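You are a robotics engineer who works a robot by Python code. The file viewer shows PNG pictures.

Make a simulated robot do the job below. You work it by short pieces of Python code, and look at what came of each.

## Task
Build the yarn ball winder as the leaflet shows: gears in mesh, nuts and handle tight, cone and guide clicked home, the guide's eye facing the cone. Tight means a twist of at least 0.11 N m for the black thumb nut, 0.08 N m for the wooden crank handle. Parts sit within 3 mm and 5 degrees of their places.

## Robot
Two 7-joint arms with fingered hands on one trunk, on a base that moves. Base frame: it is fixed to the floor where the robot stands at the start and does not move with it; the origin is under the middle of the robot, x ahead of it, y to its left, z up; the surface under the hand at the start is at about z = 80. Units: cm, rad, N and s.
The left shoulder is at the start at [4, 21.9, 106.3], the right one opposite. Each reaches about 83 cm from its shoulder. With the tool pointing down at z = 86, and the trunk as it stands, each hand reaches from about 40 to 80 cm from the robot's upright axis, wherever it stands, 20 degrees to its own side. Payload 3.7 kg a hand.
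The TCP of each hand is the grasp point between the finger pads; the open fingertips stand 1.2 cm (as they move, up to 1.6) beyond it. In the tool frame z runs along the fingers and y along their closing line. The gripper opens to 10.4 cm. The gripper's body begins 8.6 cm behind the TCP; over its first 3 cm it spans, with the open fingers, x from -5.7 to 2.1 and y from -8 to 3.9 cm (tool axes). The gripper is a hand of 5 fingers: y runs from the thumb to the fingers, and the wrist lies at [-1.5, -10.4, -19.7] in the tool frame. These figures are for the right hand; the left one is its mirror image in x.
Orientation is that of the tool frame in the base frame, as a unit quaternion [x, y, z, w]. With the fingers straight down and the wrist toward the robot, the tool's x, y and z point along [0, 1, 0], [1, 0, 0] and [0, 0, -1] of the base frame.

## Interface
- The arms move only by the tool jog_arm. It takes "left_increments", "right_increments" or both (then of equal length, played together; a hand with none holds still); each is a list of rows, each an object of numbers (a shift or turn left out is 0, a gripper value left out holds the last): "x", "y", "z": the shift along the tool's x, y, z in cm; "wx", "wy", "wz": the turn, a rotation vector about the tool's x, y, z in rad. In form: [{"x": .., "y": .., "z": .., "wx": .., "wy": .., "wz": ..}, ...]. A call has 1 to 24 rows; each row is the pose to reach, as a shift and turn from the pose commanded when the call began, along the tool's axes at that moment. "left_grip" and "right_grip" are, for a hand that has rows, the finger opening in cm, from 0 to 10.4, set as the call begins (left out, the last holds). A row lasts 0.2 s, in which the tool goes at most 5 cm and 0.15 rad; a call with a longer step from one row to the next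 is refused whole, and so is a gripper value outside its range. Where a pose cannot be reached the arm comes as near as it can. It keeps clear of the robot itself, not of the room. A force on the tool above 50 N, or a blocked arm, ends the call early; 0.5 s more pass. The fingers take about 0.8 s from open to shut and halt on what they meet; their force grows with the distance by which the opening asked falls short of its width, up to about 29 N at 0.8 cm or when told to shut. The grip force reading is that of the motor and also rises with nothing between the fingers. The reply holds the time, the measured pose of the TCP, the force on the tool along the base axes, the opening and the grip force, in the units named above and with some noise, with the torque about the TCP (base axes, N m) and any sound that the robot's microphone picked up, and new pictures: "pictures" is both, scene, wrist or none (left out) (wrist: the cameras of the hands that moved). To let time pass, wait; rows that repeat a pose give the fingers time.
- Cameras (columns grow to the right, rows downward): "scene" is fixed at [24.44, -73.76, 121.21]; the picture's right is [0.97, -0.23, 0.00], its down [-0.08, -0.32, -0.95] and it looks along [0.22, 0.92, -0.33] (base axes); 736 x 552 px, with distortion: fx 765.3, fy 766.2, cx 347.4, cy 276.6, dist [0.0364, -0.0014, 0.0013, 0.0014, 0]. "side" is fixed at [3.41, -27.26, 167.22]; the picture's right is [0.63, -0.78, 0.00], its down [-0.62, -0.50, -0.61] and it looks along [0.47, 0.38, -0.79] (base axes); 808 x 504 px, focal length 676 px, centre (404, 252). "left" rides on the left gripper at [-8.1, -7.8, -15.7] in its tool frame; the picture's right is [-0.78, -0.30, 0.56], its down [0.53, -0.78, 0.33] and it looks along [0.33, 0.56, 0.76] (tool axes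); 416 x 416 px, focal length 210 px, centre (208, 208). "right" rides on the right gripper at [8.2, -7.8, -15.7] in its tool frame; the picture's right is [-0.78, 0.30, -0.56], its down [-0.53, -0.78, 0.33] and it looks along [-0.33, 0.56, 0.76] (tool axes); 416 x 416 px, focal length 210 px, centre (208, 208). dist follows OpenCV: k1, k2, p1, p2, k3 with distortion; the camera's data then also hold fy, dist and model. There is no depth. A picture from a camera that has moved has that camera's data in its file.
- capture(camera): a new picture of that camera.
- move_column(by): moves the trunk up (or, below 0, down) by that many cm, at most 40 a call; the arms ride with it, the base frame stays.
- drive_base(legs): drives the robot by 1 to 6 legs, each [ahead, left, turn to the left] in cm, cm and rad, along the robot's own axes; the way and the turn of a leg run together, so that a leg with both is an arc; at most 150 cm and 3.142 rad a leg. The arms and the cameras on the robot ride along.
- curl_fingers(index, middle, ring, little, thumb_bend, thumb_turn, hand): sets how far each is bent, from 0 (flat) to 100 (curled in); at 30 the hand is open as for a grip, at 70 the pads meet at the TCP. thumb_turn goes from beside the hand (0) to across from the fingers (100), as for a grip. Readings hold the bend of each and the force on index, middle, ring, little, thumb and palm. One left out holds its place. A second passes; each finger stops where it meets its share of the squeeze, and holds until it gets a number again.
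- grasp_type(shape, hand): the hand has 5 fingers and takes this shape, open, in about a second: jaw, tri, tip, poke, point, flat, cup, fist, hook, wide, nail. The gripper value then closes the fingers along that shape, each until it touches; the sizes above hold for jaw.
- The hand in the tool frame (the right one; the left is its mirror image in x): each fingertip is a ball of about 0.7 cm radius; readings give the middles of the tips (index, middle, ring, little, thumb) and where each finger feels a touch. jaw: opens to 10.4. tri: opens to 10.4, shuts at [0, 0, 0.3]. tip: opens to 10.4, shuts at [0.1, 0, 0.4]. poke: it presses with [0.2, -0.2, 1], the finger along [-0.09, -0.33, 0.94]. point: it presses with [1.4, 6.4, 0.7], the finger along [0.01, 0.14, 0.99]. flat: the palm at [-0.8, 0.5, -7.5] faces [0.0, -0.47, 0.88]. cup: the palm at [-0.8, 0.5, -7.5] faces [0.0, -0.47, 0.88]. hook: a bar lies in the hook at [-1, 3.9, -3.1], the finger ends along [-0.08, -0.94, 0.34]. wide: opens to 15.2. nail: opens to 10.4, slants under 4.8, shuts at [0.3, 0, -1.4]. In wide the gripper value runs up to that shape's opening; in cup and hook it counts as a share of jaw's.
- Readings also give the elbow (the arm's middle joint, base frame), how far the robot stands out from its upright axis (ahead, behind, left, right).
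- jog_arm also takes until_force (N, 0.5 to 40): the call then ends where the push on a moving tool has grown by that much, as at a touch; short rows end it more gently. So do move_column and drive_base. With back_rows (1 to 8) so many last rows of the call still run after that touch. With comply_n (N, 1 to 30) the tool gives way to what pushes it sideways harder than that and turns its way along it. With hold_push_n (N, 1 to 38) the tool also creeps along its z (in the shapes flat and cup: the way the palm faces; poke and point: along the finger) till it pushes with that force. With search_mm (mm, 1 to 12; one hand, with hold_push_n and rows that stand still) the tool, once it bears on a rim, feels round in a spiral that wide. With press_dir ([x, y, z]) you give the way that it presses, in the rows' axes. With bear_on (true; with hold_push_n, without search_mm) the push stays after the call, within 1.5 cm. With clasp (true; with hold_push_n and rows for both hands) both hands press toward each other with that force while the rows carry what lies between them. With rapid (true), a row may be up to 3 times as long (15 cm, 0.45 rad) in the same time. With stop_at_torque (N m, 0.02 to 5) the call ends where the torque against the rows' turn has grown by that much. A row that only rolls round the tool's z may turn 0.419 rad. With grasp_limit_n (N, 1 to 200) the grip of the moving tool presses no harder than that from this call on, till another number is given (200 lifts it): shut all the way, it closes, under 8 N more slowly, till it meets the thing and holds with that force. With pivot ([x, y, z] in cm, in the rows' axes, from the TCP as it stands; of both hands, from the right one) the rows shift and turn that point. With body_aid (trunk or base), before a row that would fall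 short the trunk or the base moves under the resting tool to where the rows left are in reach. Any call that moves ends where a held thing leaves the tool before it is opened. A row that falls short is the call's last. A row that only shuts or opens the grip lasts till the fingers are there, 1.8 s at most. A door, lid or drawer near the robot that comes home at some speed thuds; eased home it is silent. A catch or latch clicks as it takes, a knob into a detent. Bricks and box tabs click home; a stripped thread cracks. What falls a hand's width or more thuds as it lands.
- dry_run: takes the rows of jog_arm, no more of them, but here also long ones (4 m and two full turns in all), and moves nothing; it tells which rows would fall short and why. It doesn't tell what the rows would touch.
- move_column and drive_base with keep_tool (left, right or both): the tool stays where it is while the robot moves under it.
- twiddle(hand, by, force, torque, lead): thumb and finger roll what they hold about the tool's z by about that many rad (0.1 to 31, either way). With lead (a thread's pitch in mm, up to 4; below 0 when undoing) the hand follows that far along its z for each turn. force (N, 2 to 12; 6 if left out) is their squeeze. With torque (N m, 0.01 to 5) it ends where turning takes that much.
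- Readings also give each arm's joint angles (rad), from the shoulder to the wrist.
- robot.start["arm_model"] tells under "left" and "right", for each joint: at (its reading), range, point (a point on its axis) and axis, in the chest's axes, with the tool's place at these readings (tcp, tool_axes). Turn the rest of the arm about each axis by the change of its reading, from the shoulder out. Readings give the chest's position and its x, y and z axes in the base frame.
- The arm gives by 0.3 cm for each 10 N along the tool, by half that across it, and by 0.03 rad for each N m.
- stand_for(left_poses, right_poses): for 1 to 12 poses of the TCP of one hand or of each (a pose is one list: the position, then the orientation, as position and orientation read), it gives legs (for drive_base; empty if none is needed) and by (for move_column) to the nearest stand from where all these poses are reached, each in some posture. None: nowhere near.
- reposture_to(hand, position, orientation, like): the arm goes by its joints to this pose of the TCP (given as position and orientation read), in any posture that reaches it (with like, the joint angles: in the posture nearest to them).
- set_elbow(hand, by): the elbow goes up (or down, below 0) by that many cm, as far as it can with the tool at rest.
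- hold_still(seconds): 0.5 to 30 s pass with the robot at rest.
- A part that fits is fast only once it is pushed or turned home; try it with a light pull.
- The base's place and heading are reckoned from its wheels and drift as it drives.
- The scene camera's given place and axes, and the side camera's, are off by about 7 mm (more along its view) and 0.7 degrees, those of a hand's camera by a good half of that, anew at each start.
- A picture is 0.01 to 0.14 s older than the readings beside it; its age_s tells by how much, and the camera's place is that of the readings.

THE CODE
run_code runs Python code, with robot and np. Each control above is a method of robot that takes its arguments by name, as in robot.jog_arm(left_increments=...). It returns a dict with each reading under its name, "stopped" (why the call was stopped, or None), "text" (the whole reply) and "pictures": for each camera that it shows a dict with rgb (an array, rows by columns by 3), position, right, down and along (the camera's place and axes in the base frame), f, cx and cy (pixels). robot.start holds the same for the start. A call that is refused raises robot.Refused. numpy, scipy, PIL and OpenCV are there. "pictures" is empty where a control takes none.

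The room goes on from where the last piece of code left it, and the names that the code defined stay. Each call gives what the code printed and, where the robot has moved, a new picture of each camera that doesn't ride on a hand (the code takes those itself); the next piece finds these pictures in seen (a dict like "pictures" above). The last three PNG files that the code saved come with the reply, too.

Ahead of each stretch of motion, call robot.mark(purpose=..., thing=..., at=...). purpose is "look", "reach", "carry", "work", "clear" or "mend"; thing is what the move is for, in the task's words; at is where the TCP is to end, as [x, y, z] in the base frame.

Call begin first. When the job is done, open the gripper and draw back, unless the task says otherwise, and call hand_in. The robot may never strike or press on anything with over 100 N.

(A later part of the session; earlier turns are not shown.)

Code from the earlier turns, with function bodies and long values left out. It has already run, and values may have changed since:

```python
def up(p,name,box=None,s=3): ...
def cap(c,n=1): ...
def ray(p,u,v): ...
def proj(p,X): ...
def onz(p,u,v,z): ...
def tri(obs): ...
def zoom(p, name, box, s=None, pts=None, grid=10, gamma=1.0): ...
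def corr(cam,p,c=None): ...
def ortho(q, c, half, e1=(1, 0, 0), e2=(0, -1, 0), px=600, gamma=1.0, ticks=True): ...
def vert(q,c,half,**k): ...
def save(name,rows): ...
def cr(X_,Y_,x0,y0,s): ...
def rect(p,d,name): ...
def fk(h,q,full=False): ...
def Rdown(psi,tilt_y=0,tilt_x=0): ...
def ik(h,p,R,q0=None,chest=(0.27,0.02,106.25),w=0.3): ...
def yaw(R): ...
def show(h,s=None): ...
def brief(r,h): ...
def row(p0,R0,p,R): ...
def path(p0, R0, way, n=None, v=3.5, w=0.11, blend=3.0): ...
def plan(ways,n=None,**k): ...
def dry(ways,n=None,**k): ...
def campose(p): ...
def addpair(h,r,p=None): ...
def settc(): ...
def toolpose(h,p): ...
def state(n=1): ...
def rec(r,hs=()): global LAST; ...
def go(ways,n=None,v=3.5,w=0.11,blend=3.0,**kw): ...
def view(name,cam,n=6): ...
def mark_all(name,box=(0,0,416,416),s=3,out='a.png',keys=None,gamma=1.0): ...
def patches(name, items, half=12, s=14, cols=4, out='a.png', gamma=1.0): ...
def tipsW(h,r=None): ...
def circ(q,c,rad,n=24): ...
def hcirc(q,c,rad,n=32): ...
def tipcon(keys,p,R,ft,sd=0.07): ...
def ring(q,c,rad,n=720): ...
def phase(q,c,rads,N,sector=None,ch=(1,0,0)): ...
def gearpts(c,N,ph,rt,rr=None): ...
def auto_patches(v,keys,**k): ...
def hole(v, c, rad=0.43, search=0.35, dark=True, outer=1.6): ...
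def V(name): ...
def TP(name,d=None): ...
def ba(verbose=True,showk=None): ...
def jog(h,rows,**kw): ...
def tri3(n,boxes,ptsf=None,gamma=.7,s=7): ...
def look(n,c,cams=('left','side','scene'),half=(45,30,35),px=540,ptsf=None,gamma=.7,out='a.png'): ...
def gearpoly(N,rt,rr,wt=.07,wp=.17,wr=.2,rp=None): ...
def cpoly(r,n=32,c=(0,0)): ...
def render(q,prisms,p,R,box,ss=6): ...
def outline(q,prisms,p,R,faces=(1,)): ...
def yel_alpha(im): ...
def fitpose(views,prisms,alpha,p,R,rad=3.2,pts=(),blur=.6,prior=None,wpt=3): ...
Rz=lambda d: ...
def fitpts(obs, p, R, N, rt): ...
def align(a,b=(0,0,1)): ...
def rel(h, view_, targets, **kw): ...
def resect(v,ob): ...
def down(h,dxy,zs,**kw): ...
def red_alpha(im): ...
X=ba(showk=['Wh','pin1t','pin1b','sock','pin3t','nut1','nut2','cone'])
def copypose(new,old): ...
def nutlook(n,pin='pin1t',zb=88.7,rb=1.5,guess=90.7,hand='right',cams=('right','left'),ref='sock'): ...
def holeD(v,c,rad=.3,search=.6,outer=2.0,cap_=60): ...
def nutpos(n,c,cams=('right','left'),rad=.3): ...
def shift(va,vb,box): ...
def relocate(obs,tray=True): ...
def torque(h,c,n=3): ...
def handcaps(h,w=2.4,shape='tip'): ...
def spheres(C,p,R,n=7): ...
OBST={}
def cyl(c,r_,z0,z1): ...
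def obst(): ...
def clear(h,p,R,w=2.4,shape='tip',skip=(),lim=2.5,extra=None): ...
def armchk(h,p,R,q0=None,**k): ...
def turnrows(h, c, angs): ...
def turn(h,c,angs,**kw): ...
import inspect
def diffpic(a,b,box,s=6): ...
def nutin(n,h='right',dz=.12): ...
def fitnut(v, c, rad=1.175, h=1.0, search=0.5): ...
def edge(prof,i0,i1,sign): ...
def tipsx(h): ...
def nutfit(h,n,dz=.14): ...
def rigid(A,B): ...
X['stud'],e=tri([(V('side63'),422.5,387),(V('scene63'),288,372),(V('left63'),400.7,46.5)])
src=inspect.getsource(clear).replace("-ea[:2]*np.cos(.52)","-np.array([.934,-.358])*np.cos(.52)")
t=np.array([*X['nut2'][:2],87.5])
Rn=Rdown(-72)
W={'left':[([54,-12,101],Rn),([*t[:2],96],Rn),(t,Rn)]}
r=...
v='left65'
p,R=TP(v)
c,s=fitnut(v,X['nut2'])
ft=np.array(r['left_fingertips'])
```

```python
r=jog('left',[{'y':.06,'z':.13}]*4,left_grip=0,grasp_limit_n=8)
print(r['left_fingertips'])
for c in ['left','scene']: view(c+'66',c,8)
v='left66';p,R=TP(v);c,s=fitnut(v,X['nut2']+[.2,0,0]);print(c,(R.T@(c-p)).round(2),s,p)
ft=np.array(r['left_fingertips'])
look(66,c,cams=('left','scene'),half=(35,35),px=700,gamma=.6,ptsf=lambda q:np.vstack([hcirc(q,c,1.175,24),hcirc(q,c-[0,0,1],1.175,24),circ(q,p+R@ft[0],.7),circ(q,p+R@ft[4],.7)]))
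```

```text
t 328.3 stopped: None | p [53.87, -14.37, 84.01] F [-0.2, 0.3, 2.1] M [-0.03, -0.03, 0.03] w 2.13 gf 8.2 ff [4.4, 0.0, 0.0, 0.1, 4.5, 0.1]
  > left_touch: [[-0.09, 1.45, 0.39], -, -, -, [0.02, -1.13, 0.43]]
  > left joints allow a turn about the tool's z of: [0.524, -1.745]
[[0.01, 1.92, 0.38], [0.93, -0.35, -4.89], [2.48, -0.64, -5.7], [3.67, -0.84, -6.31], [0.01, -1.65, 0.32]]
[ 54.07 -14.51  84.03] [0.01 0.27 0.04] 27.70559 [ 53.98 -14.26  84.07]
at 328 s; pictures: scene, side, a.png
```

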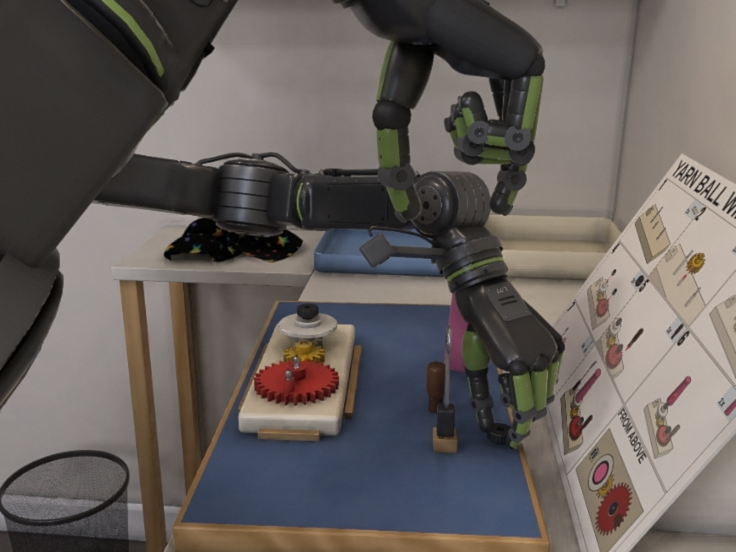

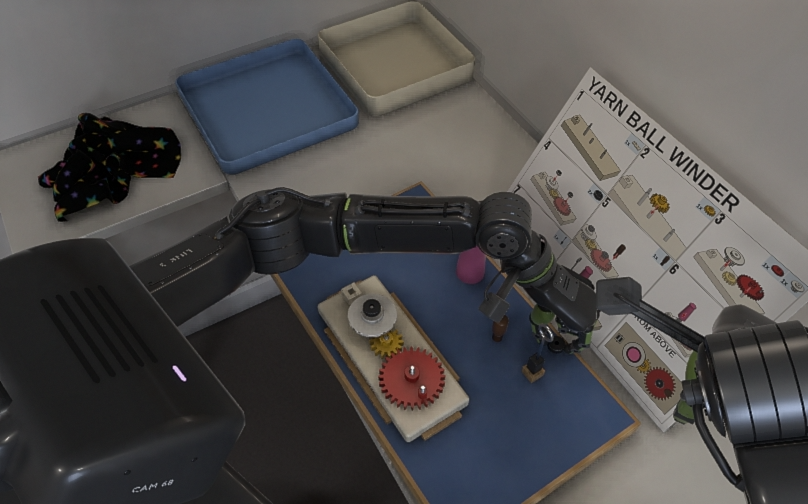

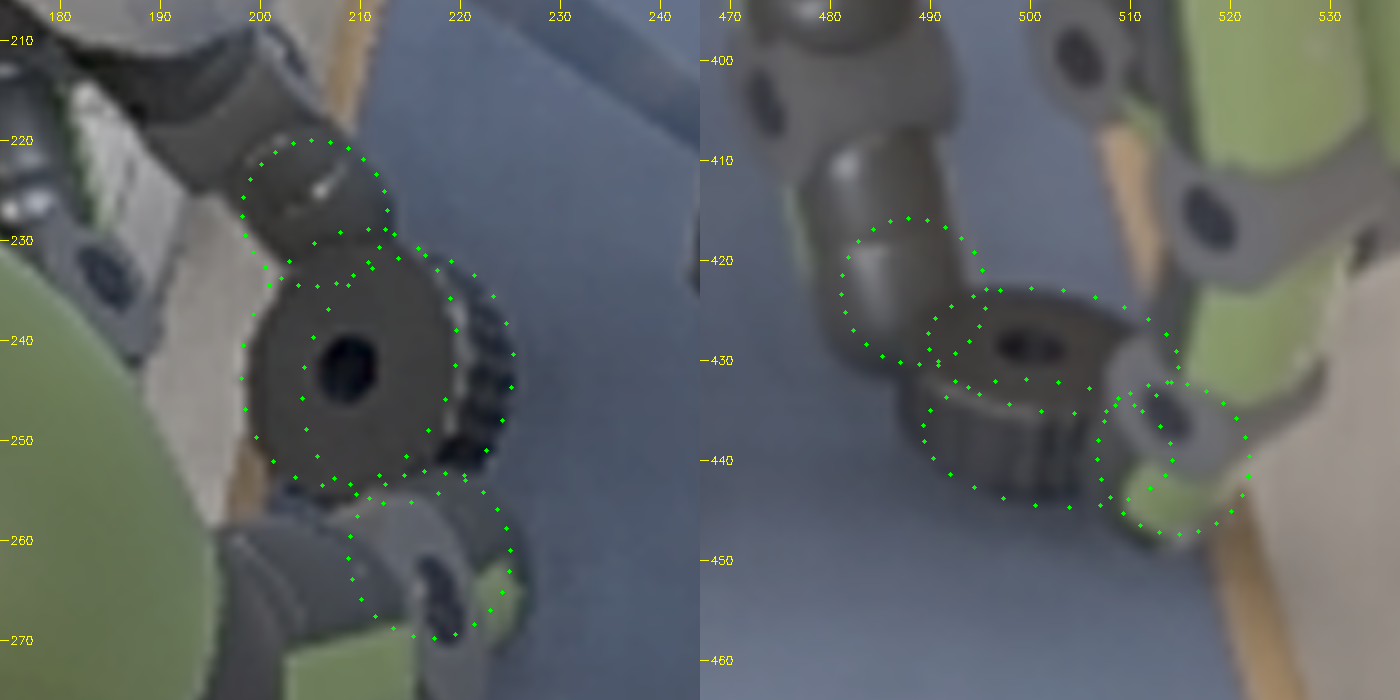

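```python
Rp=Rdown(-8)
t=X['pin3t']*[1,1,0]+[0,0,92]-Rp@np.array([0,.15,0])
robot.mark(purpose='carry',thing='second black thumb nut',at=[*t[:2].round(1),89.0])
p,R=state()['left']
W={'left':[(p+[0,0,15],R),([40,-4,99],Rdown(-18)),(t,Rp)]}
P=path(p,R,W['left'],blend=3.5)
print(min(min(clear('left',a,b,w=2.4,skip=('nut2','mat')).values(),default=3) for a,b in P))
dry(W,blend=3.5)
r=go(W,blend=3.5)
print(r['left_fingertips'])
for c in ['left','scene','side']: view(c+'67',c,8)
look(67,X['pin3t']+[0,0,1.5],cams=('left','side','scene'),half=(45,40,40),px=600,gamma=.6,ptsf=lambda q:np.vstack([hcirc(q,X['pin3t']*[1,1,0]+[0,0,87.4],1.0,24),proj(q,X['pin3t'])]))
```

```text
0.8
20 rows: every row is in reach
left fingertips at the last pose, as now bent (base frame): [[38.1, -2.5, 91.5], [36.0, -1.2, 96.8], [35.9, 0.4, 97.6], [35.9, 1.5, 98.2], [34.6, -2.0, 91.6]]
t 332.6 stopped: None | p [36.23, -2.26, 91.84] F [0.5, 0.3, 0.1] M [0.02, 0.01, -0.01] w 2.09 gf 7.8 ff [7.0, 0.0, 0.1, 0.0, 7.0, 0.0]
  > left_touch: [[-0.1, 1.38, 0.45], -, -, -, [0.02, -1.02, 0.32]]
  > left joints allow a turn about the tool's z of: [4.363, -1.92]
[[0.02, 1.78, 0.39], [0.93, -0.24, -5.91], [2.5, -0.45, -6.5], [3.75, -0.64, -7.06], [0.01, -1.65, 0.32]]
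at 333 s; pictures: scene, side, a.png
```

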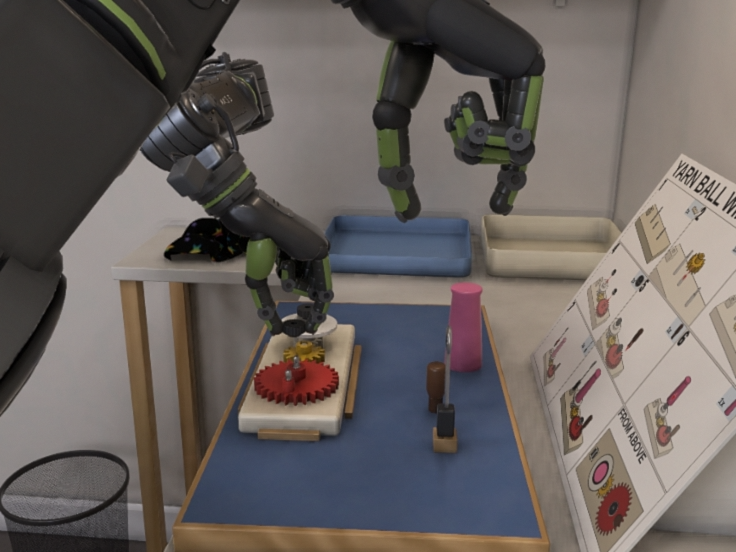

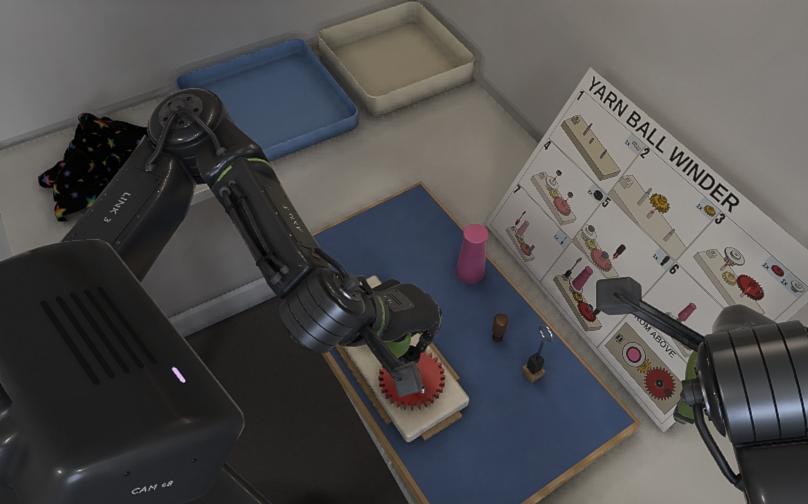

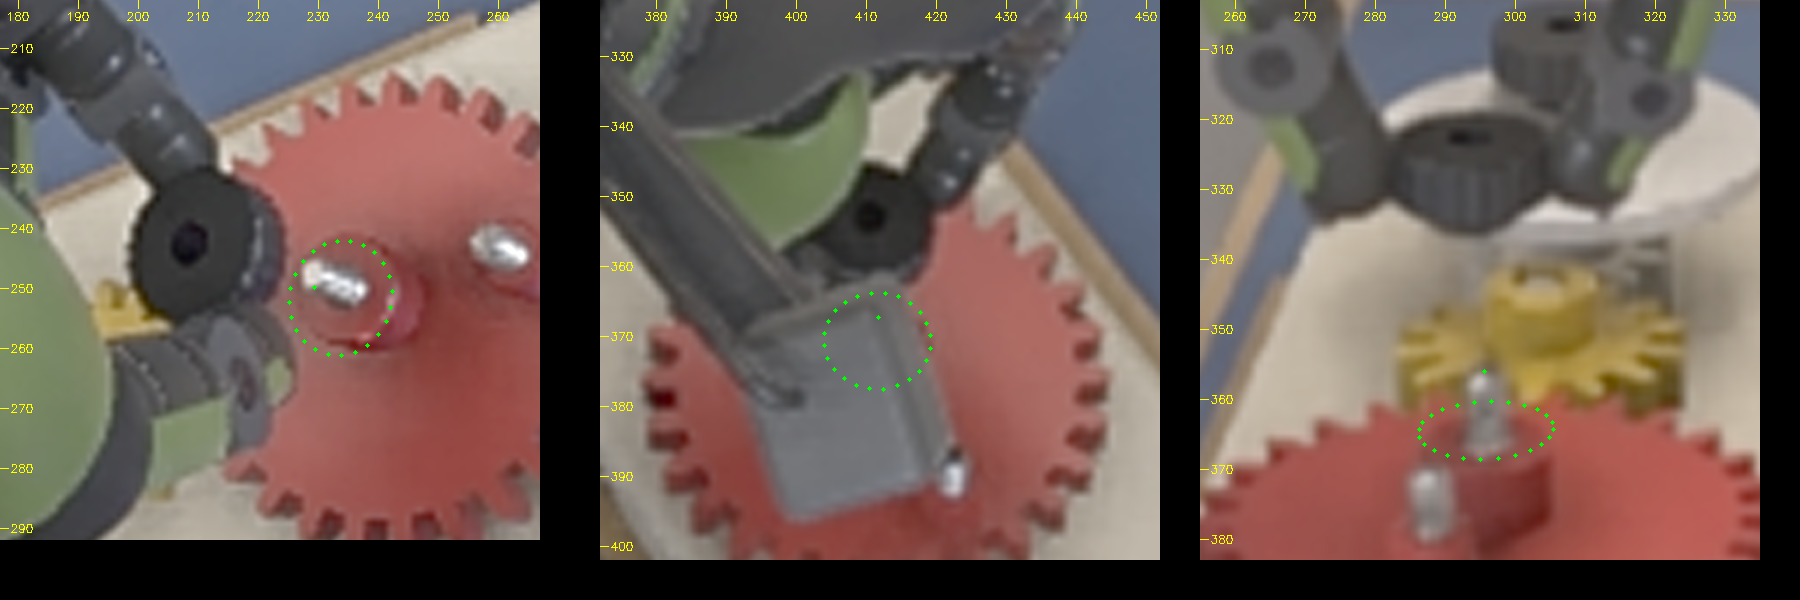

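```python
g=X['pin3t']*[1,1,0]+[0,0,91.85]
u={c:holeD(c+'67',g,.3) for c in ('left','side')};print(u)
resect('left67',dict(pin3t=(229.3,247.6),stud=(258.2,242.6)))
N,e=tri([(V('left67'),*u['left']),(V('side67'),*u['side']),(V('scene67'),293.3,322.5)]);p,R=TP('left67');print(N,e,'in tool',R.T@(N-p),'off',(N-X['pin3t']).round(2))
print('fixed only',tri([(V('side67'),*u['side']),(V('scene67'),293.3,322.5)]))
f=lambda q:np.vstack([hcirc(q,N,1.175,30),hcirc(q,N-[0,0,1],1.175,30),hcirc(q,N-[0,0,1.3],.75,16),hcirc(q,X['pin3t']*[1,1,0]+[0,0,87.4],1.0,24),hcirc(q,X['pin3t']-[0,0,.1],.25,8)])
look(67,X['pin3t']+[0,0,1.7],cams=('left','scene'),half=(32,32),px=840,gamma=.55,ptsf=f)
```

```text
{'left': (208.45, 242.64), 'side': (410.35, 352.81)}
left67 true-read [-0.16  0.07 -0.02] res [-0.3  0.5  0.3 -0.2] tool [36.21 -2.01 91.74]
[36.24 -2.09 92.01] [0.03, 0.03, 0.0] in tool [-0.08  0.04 -0.27] off [-0.08  0.21  3.66]
fixed only (array([36.25, -2.08, 92.01]), [0.01, 0.01])
at 333 s; pictures: a.png
```

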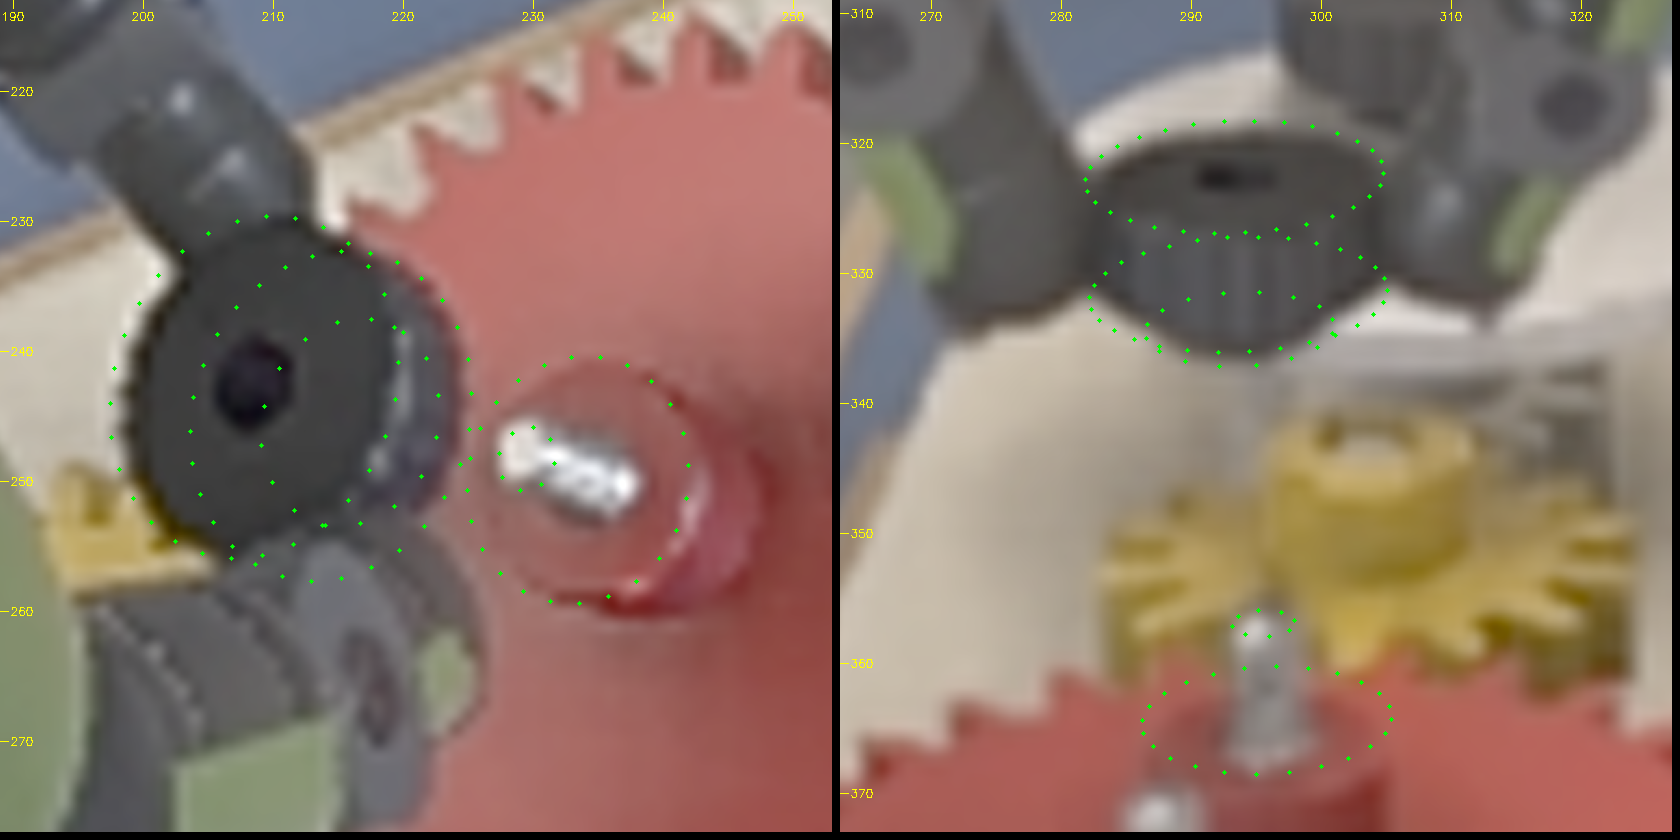

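```python
p,R=TP('left67');d=(X['pin3t']-N)*[1,1,0]
r=rel('left','left67',[(p+d*.6-[0,0,.6],R),(p+d-[0,0,1.5],R),(p+d-[0,0,2.05],R)])
for c in ['left','scene','side']: view(c+'68',c,8)
g=X['pin3t']*[1,1,0]+[0,0,89.95]
u={c:holeD(c+'68',g,.3) for c in ('left','side')};print(u)
f=lambda q:np.vstack([hcirc(q,g,1.12,30),hcirc(q,g-[0,0,1],1.12,30),hcirc(q,X['pin3t']*[1,1,0]+[0,0,87.4],1.0,24),hcirc(q,X['stud'],.3,8)])
look(68,X['pin3t']+[0,0,.7],cams=('left','side','scene'),half=(42,25,25),px=600,gamma=.55,ptsf=f)
```

```text
t 333.6 stopped: None | p [36.31, -2.46, 89.68] F [0.1, -0.3, 0.4] M [-0.02, 0.01, 0.02] w 2.09 gf 8.4 ff [7.0, 0.1, 0.0, 0.0, 7.0, 0.0]
  > left_touch: [[-0.11, 1.48, 0.33], -, -, -, [-0.01, -0.96, 0.33]]
  > left joints allow a turn about the tool's z of: [4.363, -1.745]
{'left': (208.47, 242.75), 'side': (411.37, 360.72)}
at 334 s; pictures: scene, side, a.png
```

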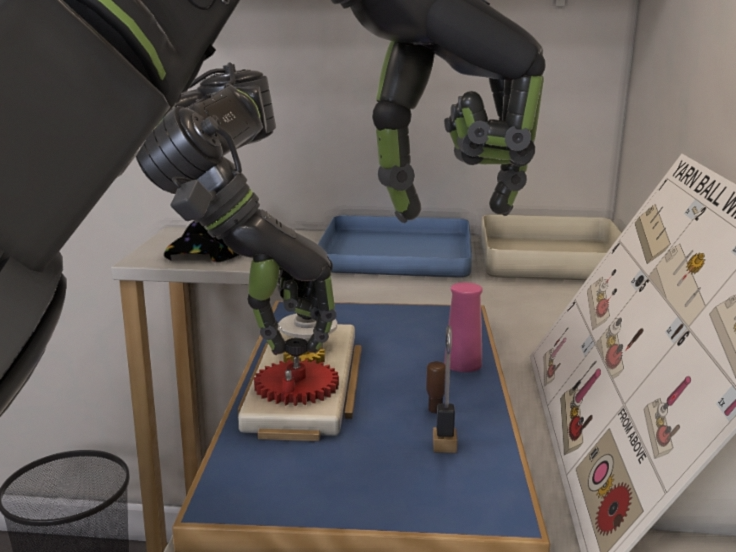

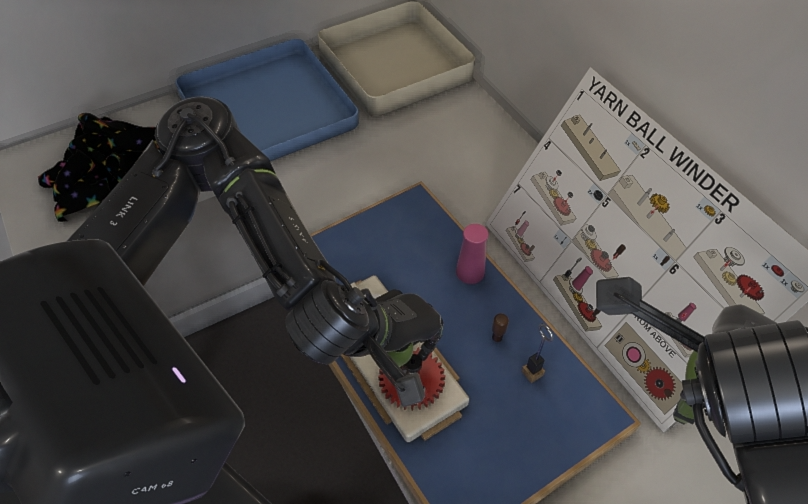

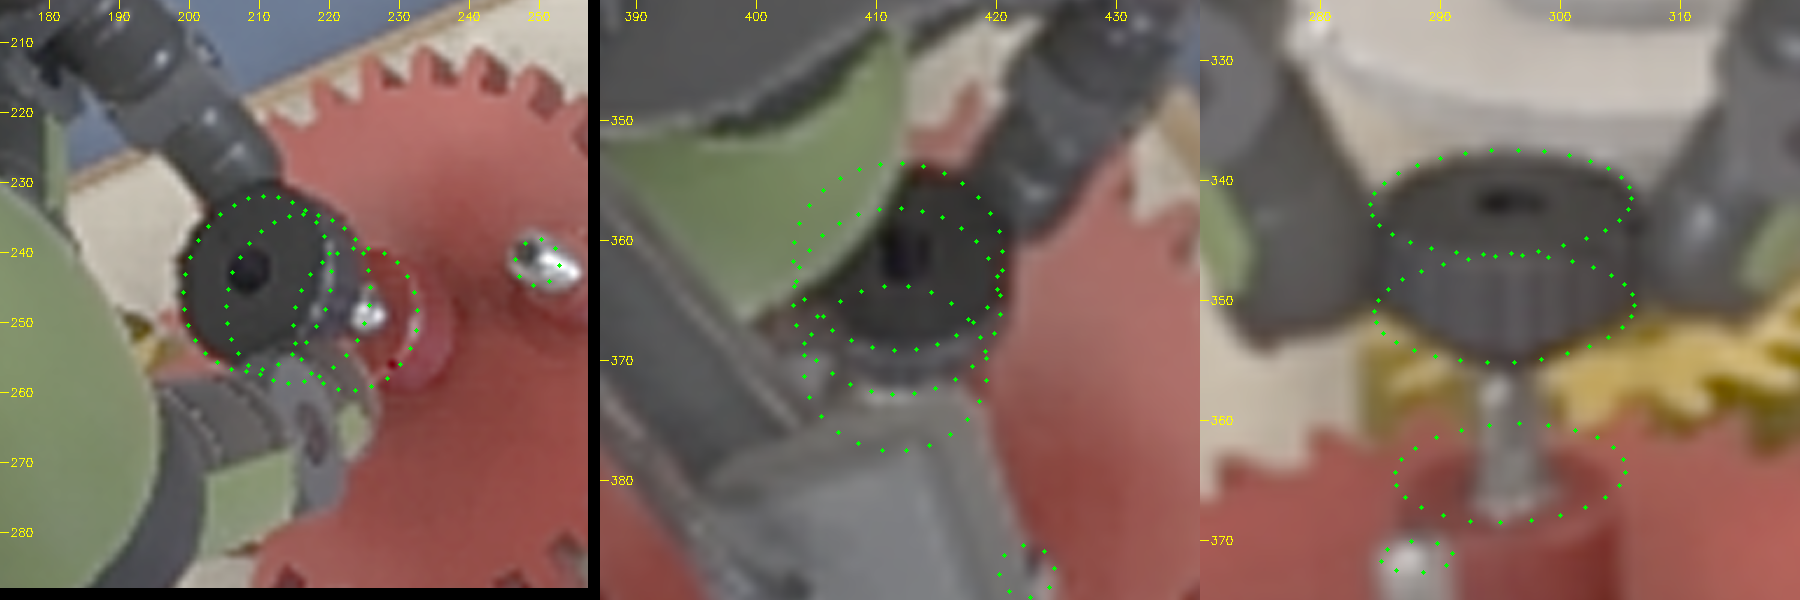

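```python
robot.mark(purpose='work',thing='second black thumb nut',at=[*X['pin3t'][:2].round(1),88.6])
r=jog('left',[{'x':0}]*7,hold_push_n=2.5)
print(r['left_fingertips'])
for c in ['left','scene','side']: view(c+'69',c,8)
g=X['pin3t']*[1,1,0]+[0,0,89.0]
f=lambda q:np.vstack([hcirc(q,g,1.12,30),hcirc(q,g-[0,0,1],1.12,30),hcirc(q,X['pin3t']*[1,1,0]+[0,0,87.4],1.0,24),hcirc(q,X['stud'],.3,8)])
look(69,X['pin3t']+[0,0,.3],cams=('left','side','scene'),half=(42,25,25),px=600,gamma=.55,ptsf=f)
```

```text
t 335.4 stopped: None | p [36.08, -2.42, 89.12] F [-0.2, 0.2, -0.4] M [0.0, -0.02, -0.03] w 2.09 gf 7.8 ff [7.0, 0.1, 0.0, 0.0, 7.1, 0.0]
  > left_touch: [[-0.13, 1.4, 0.33], -, -, -, [-0.01, -1.05, 0.33]]
  > left joints allow a turn about the tool's z of: [4.363, -1.745]
[[0.02, 1.78, 0.39], [0.93, -0.24, -5.91], [2.5, -0.45, -6.5], [3.75, -0.64, -7.06], [0.01, -1.65, 0.32]]
at 335 s; pictures: scene, side, a.png
```

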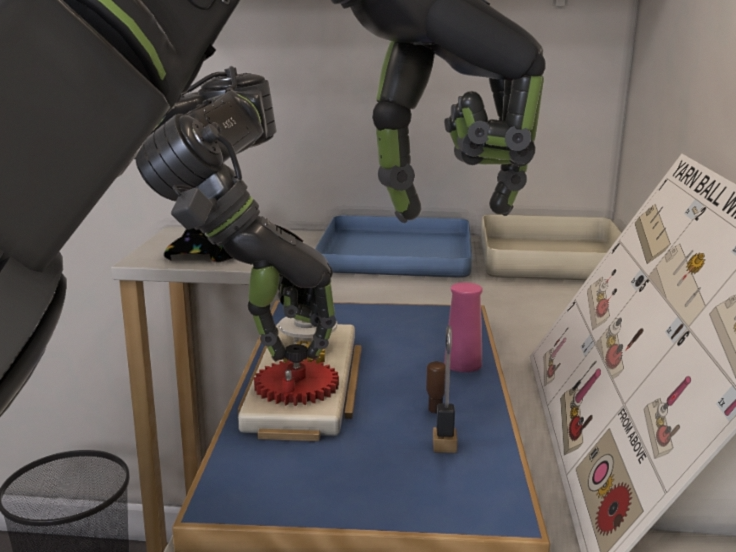

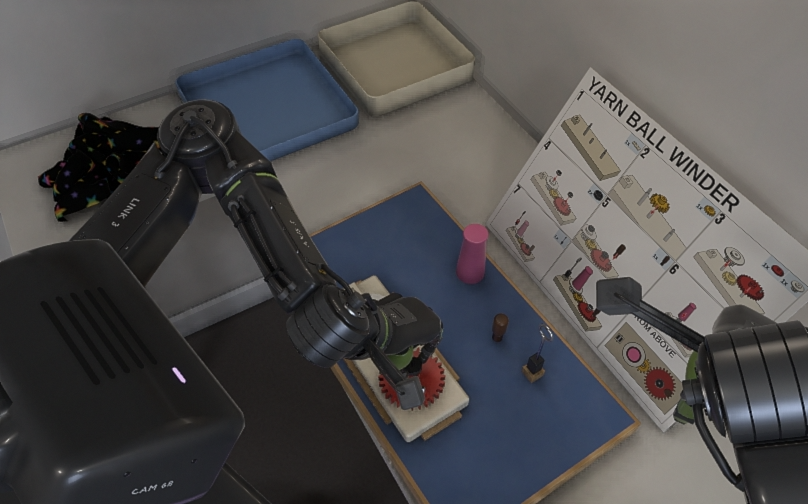

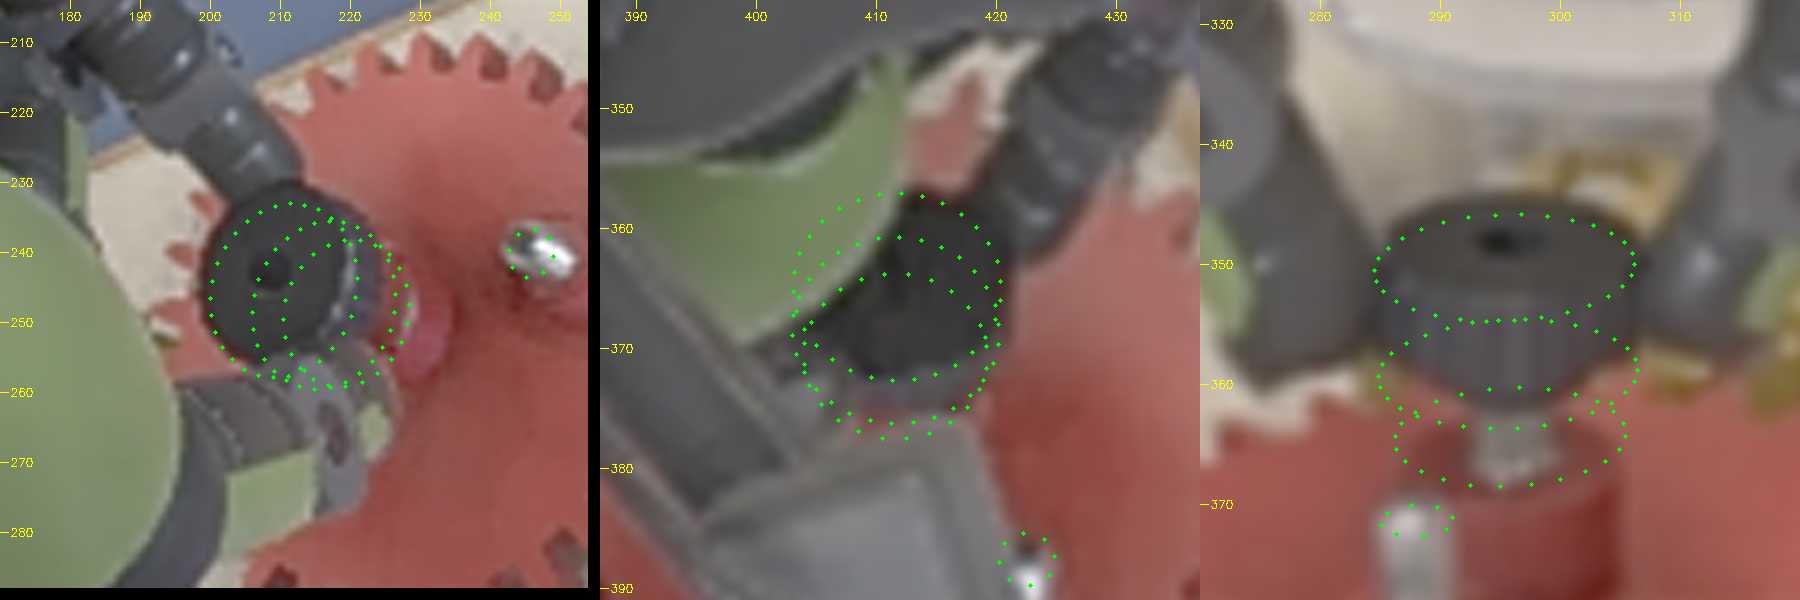

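```python
r=jog('left',[{'x':0}]*7,hold_push_n=2.5)
print(r['left_fingertips'],r.get('left_mean force'))
for c in ['left','scene','side']: view(c+'70',c,8)
def nuttop(n,xy,z0):
    # height of the nut's top from the scene picture, by the hole's row
    q=V('scene%d'%n);im=q['rgb'].astype(float).mean(2);u=proj(q,[*xy[:2],z0]);i,j=int(round(u[0])),int(round(u[1]))
    pr=im[j-4:j+5,i-2:i+3].mean(1);k=pr[1:-1].argmin()+1;d=(pr[k-1]-pr[k+1])/(2*(pr[k-1]-2*pr[k]+pr[k+1]));vv=j-4+k+d
    return z0+(u[1]-vv)/(u[1]-proj(q,[*xy[:2],z0+1])[1])
print('top',nuttop(69,X['pin3t'],89.2),nuttop(70,X['pin3t'],89.0))
look(70,X['pin3t']+[0,0,.3],cams=('left','side','scene'),half=(42,25,25),px=600,gamma=.55,ptsf=f)
```

```text
t 337.0 stopped: None | p [36.18, -2.41, 88.73] F [0.6, -0.7, 1.9] M [0.01, 0.01, 0.02] w 2.09 gf 8.7 ff [7.2, 0.1, 0.0, 0.0, 7.9, 0.1]
  > left_touch: [[-0.11, 1.43, 0.45], -, -, -, [-0.04, -1.17, 0.28]]
  > left joints allow a turn about the tool's z of: [4.363, -1.745]
[[0.02, 1.78, 0.39], [0.93, -0.24, -5.91], [2.5, -0.45, -6.5], [3.75, -0.64, -7.06], [0.01, -1.65, 0.32]] [-0.33, -0.11, 1.36]
top 89.23471192567418 88.99893093198227
at 337 s; pictures: scene, side, a.png
```

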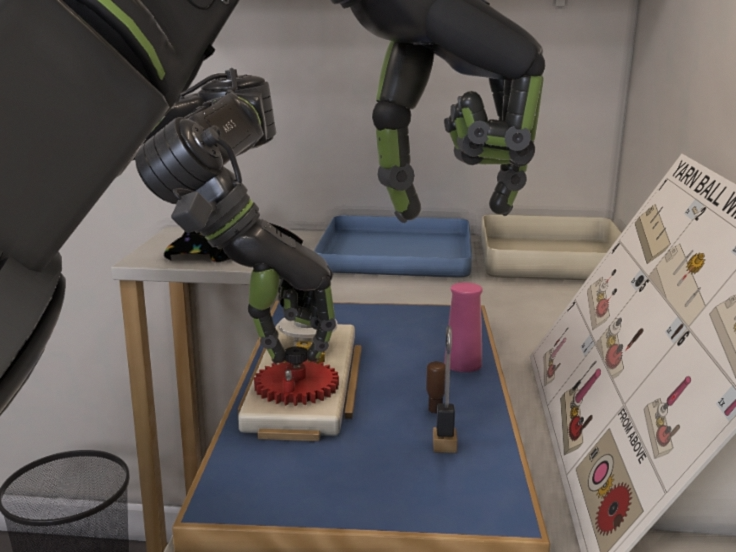

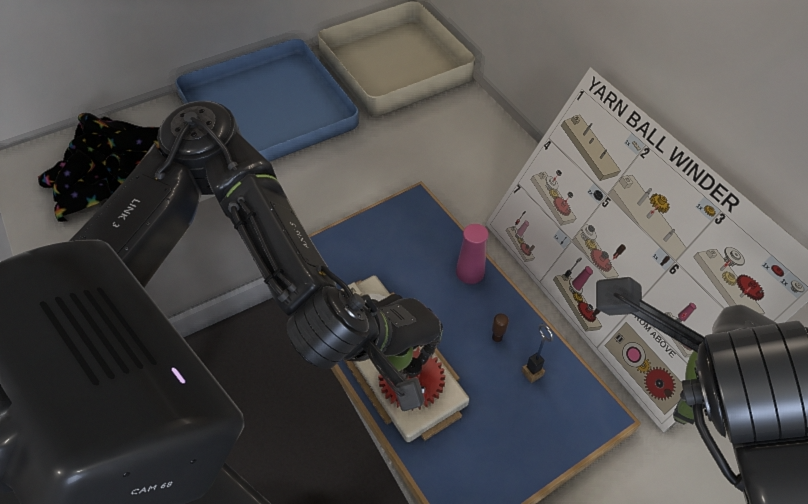

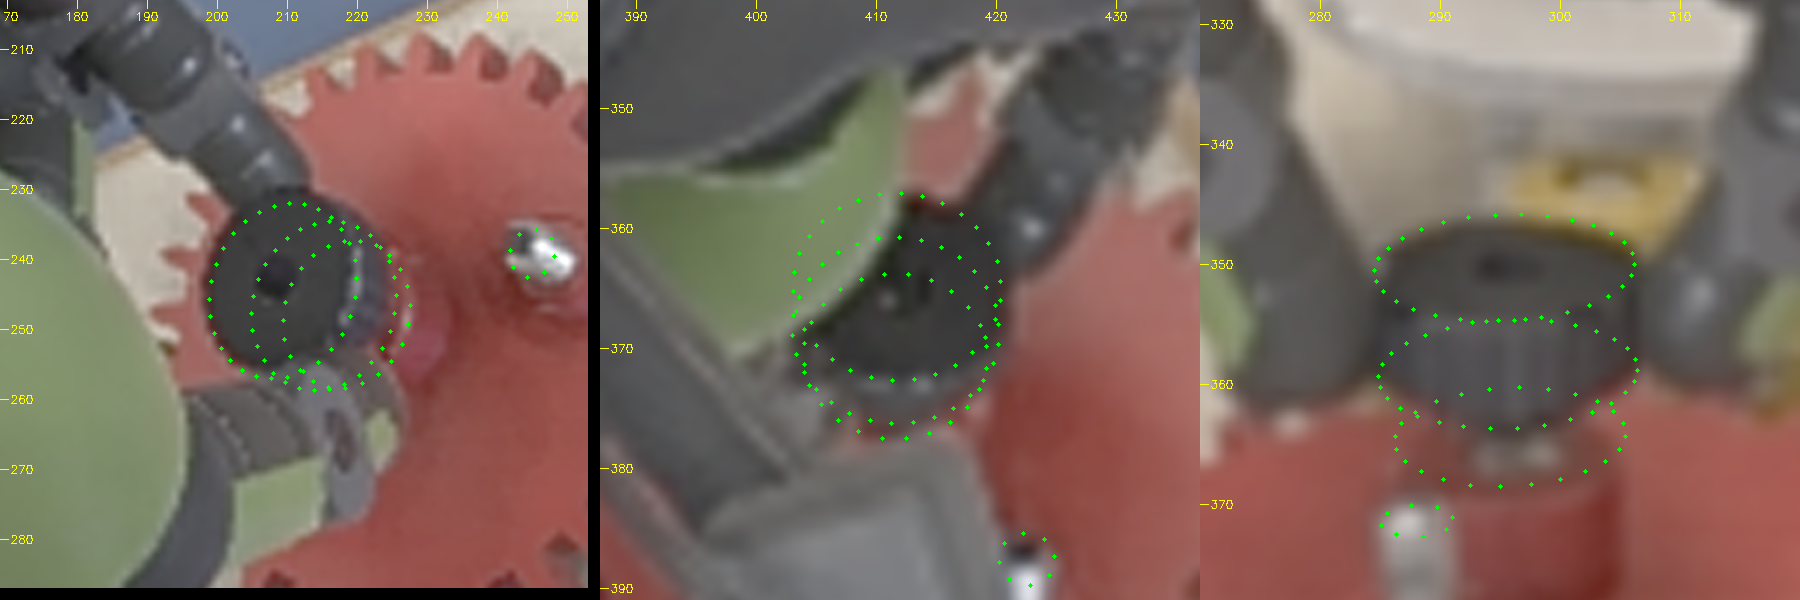

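```python
r=rec(robot.twiddle(hand='left',by=12.6,force=6,torque=0.04,lead=0.7),['left'])
print(r['left_fingertips'],r['text'].split('chest axes')[1])
for c in ['left','scene','side']: view(c+'71',c,8)
zt=nuttop(71,X['pin3t'],88.8);print('top',zt)
p,R=TP('left71');o=nutfit('left',71,dz=zt-p[2])
look(71,X['pin3t']+[0,0,.3],cams=('left','side','scene'),half=(42,25,25),px=600,gamma=.55)
```

```text
t 378.9 stopped: None | p [36.3, -2.4, 88.49] F [0.6, -0.3, 0.4] M [0.01, -0.02, -0.02] w 2.86 gf 0.0 ff [0.0, 0.0, 0.0, 0.0, 0.1, 0.0]
  > fingers rolled: 12.584
  > strokes: 21
[[-0.08, 2.15, 0.41], [0.92, -0.33, -5.11], [2.57, -0.59, -6.01], [3.57, -0.68, -6.59], [0.05, -2.11, 0.31]] : [[1.0, 0.0001, -0.0012], [-0.0001, 1.0, 0.0016], [0.0012, -0.0016, 1.0]]
fingers rolled: 12.584
strokes: 21
top 88.73392990328794
left71 nut in tool [ 0.1   0.14 -0.19] score 26 p [36.41 -2.34 88.54]
at 379 s; pictures: scene, side, a.png
```

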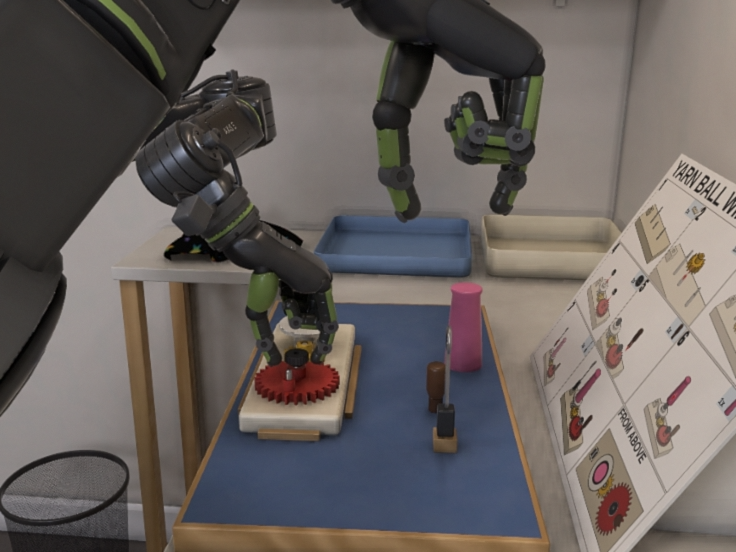

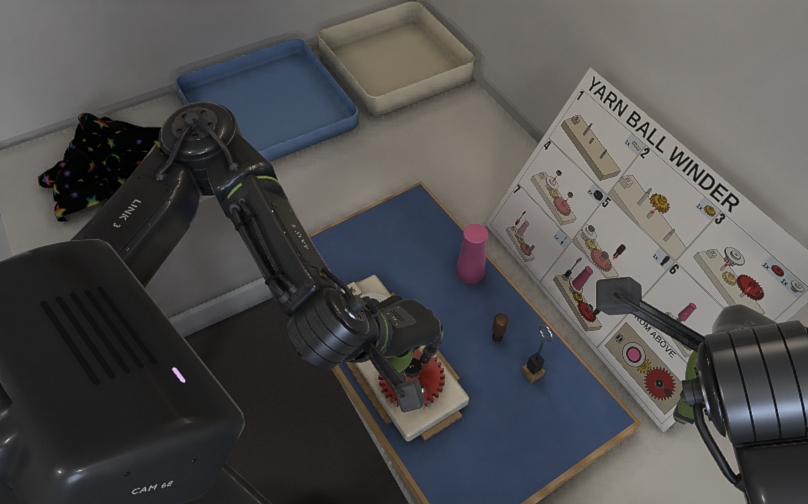

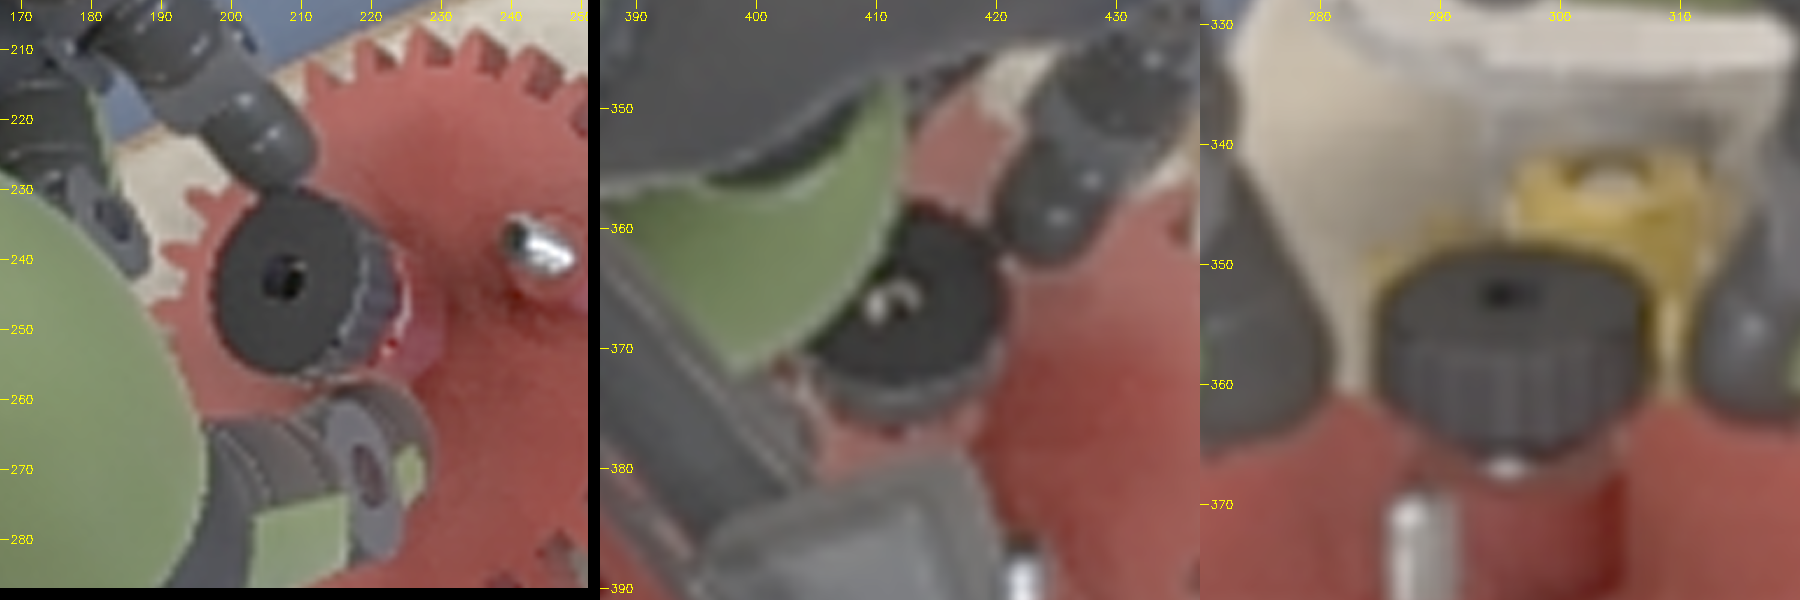

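```python
r=rec(robot.twiddle(hand='left',by=4.0,force=6,torque=0.04,lead=0.2),['left'])
print(r['left_fingertips'],r['text'].split('chest axes')[1])
for c in ['left','scene','side']: view(c+'72',c,8)
zt=nuttop(72,X['pin3t'],88.7);print('top',zt)
p,R=TP('left72');o=nutfit('left',72,dz=zt-p[2])
look(72,X['pin3t']+[0,0,.3],cams=('left','side','scene'),half=(42,25,25),px=600,gamma=.55)
```

```text
t 384.0 stopped: the twist at the wrist rose to the torque asked for | p [36.3, -2.41, 88.49] F [0.1, -0.7, 0.8] M [0.0, 0.01, -0.02] w 2.75 gf 0.0 ff [0.0, 0.0, 0.0, 0.1, 0.0, 0.1]
  > fingers rolled: 0.698
  > strokes: 1
  > stopped: the twist at the wrist rose to the torque asked for
[[-0.66, 2.1, 0.34], [0.78, -0.4, -5.19], [2.45, -0.8, -5.81], [3.56, -0.56, -6.5], [0.71, -1.95, 0.43]] : [[1.0, 0.0, -0.0011], [0.0, 1.0, 0.0016], [0.0011, -0.0016, 1.0]]
fingers rolled: 0.698
strokes: 1
stopped: the twist at the wrist rose to the torque asked for
top 88.72346509395375
left72 nut in tool [ 0.09  0.11 -0.17] score 29 p [36.41 -2.35 88.55]
at 384 s; pictures: scene, side, a.png
```

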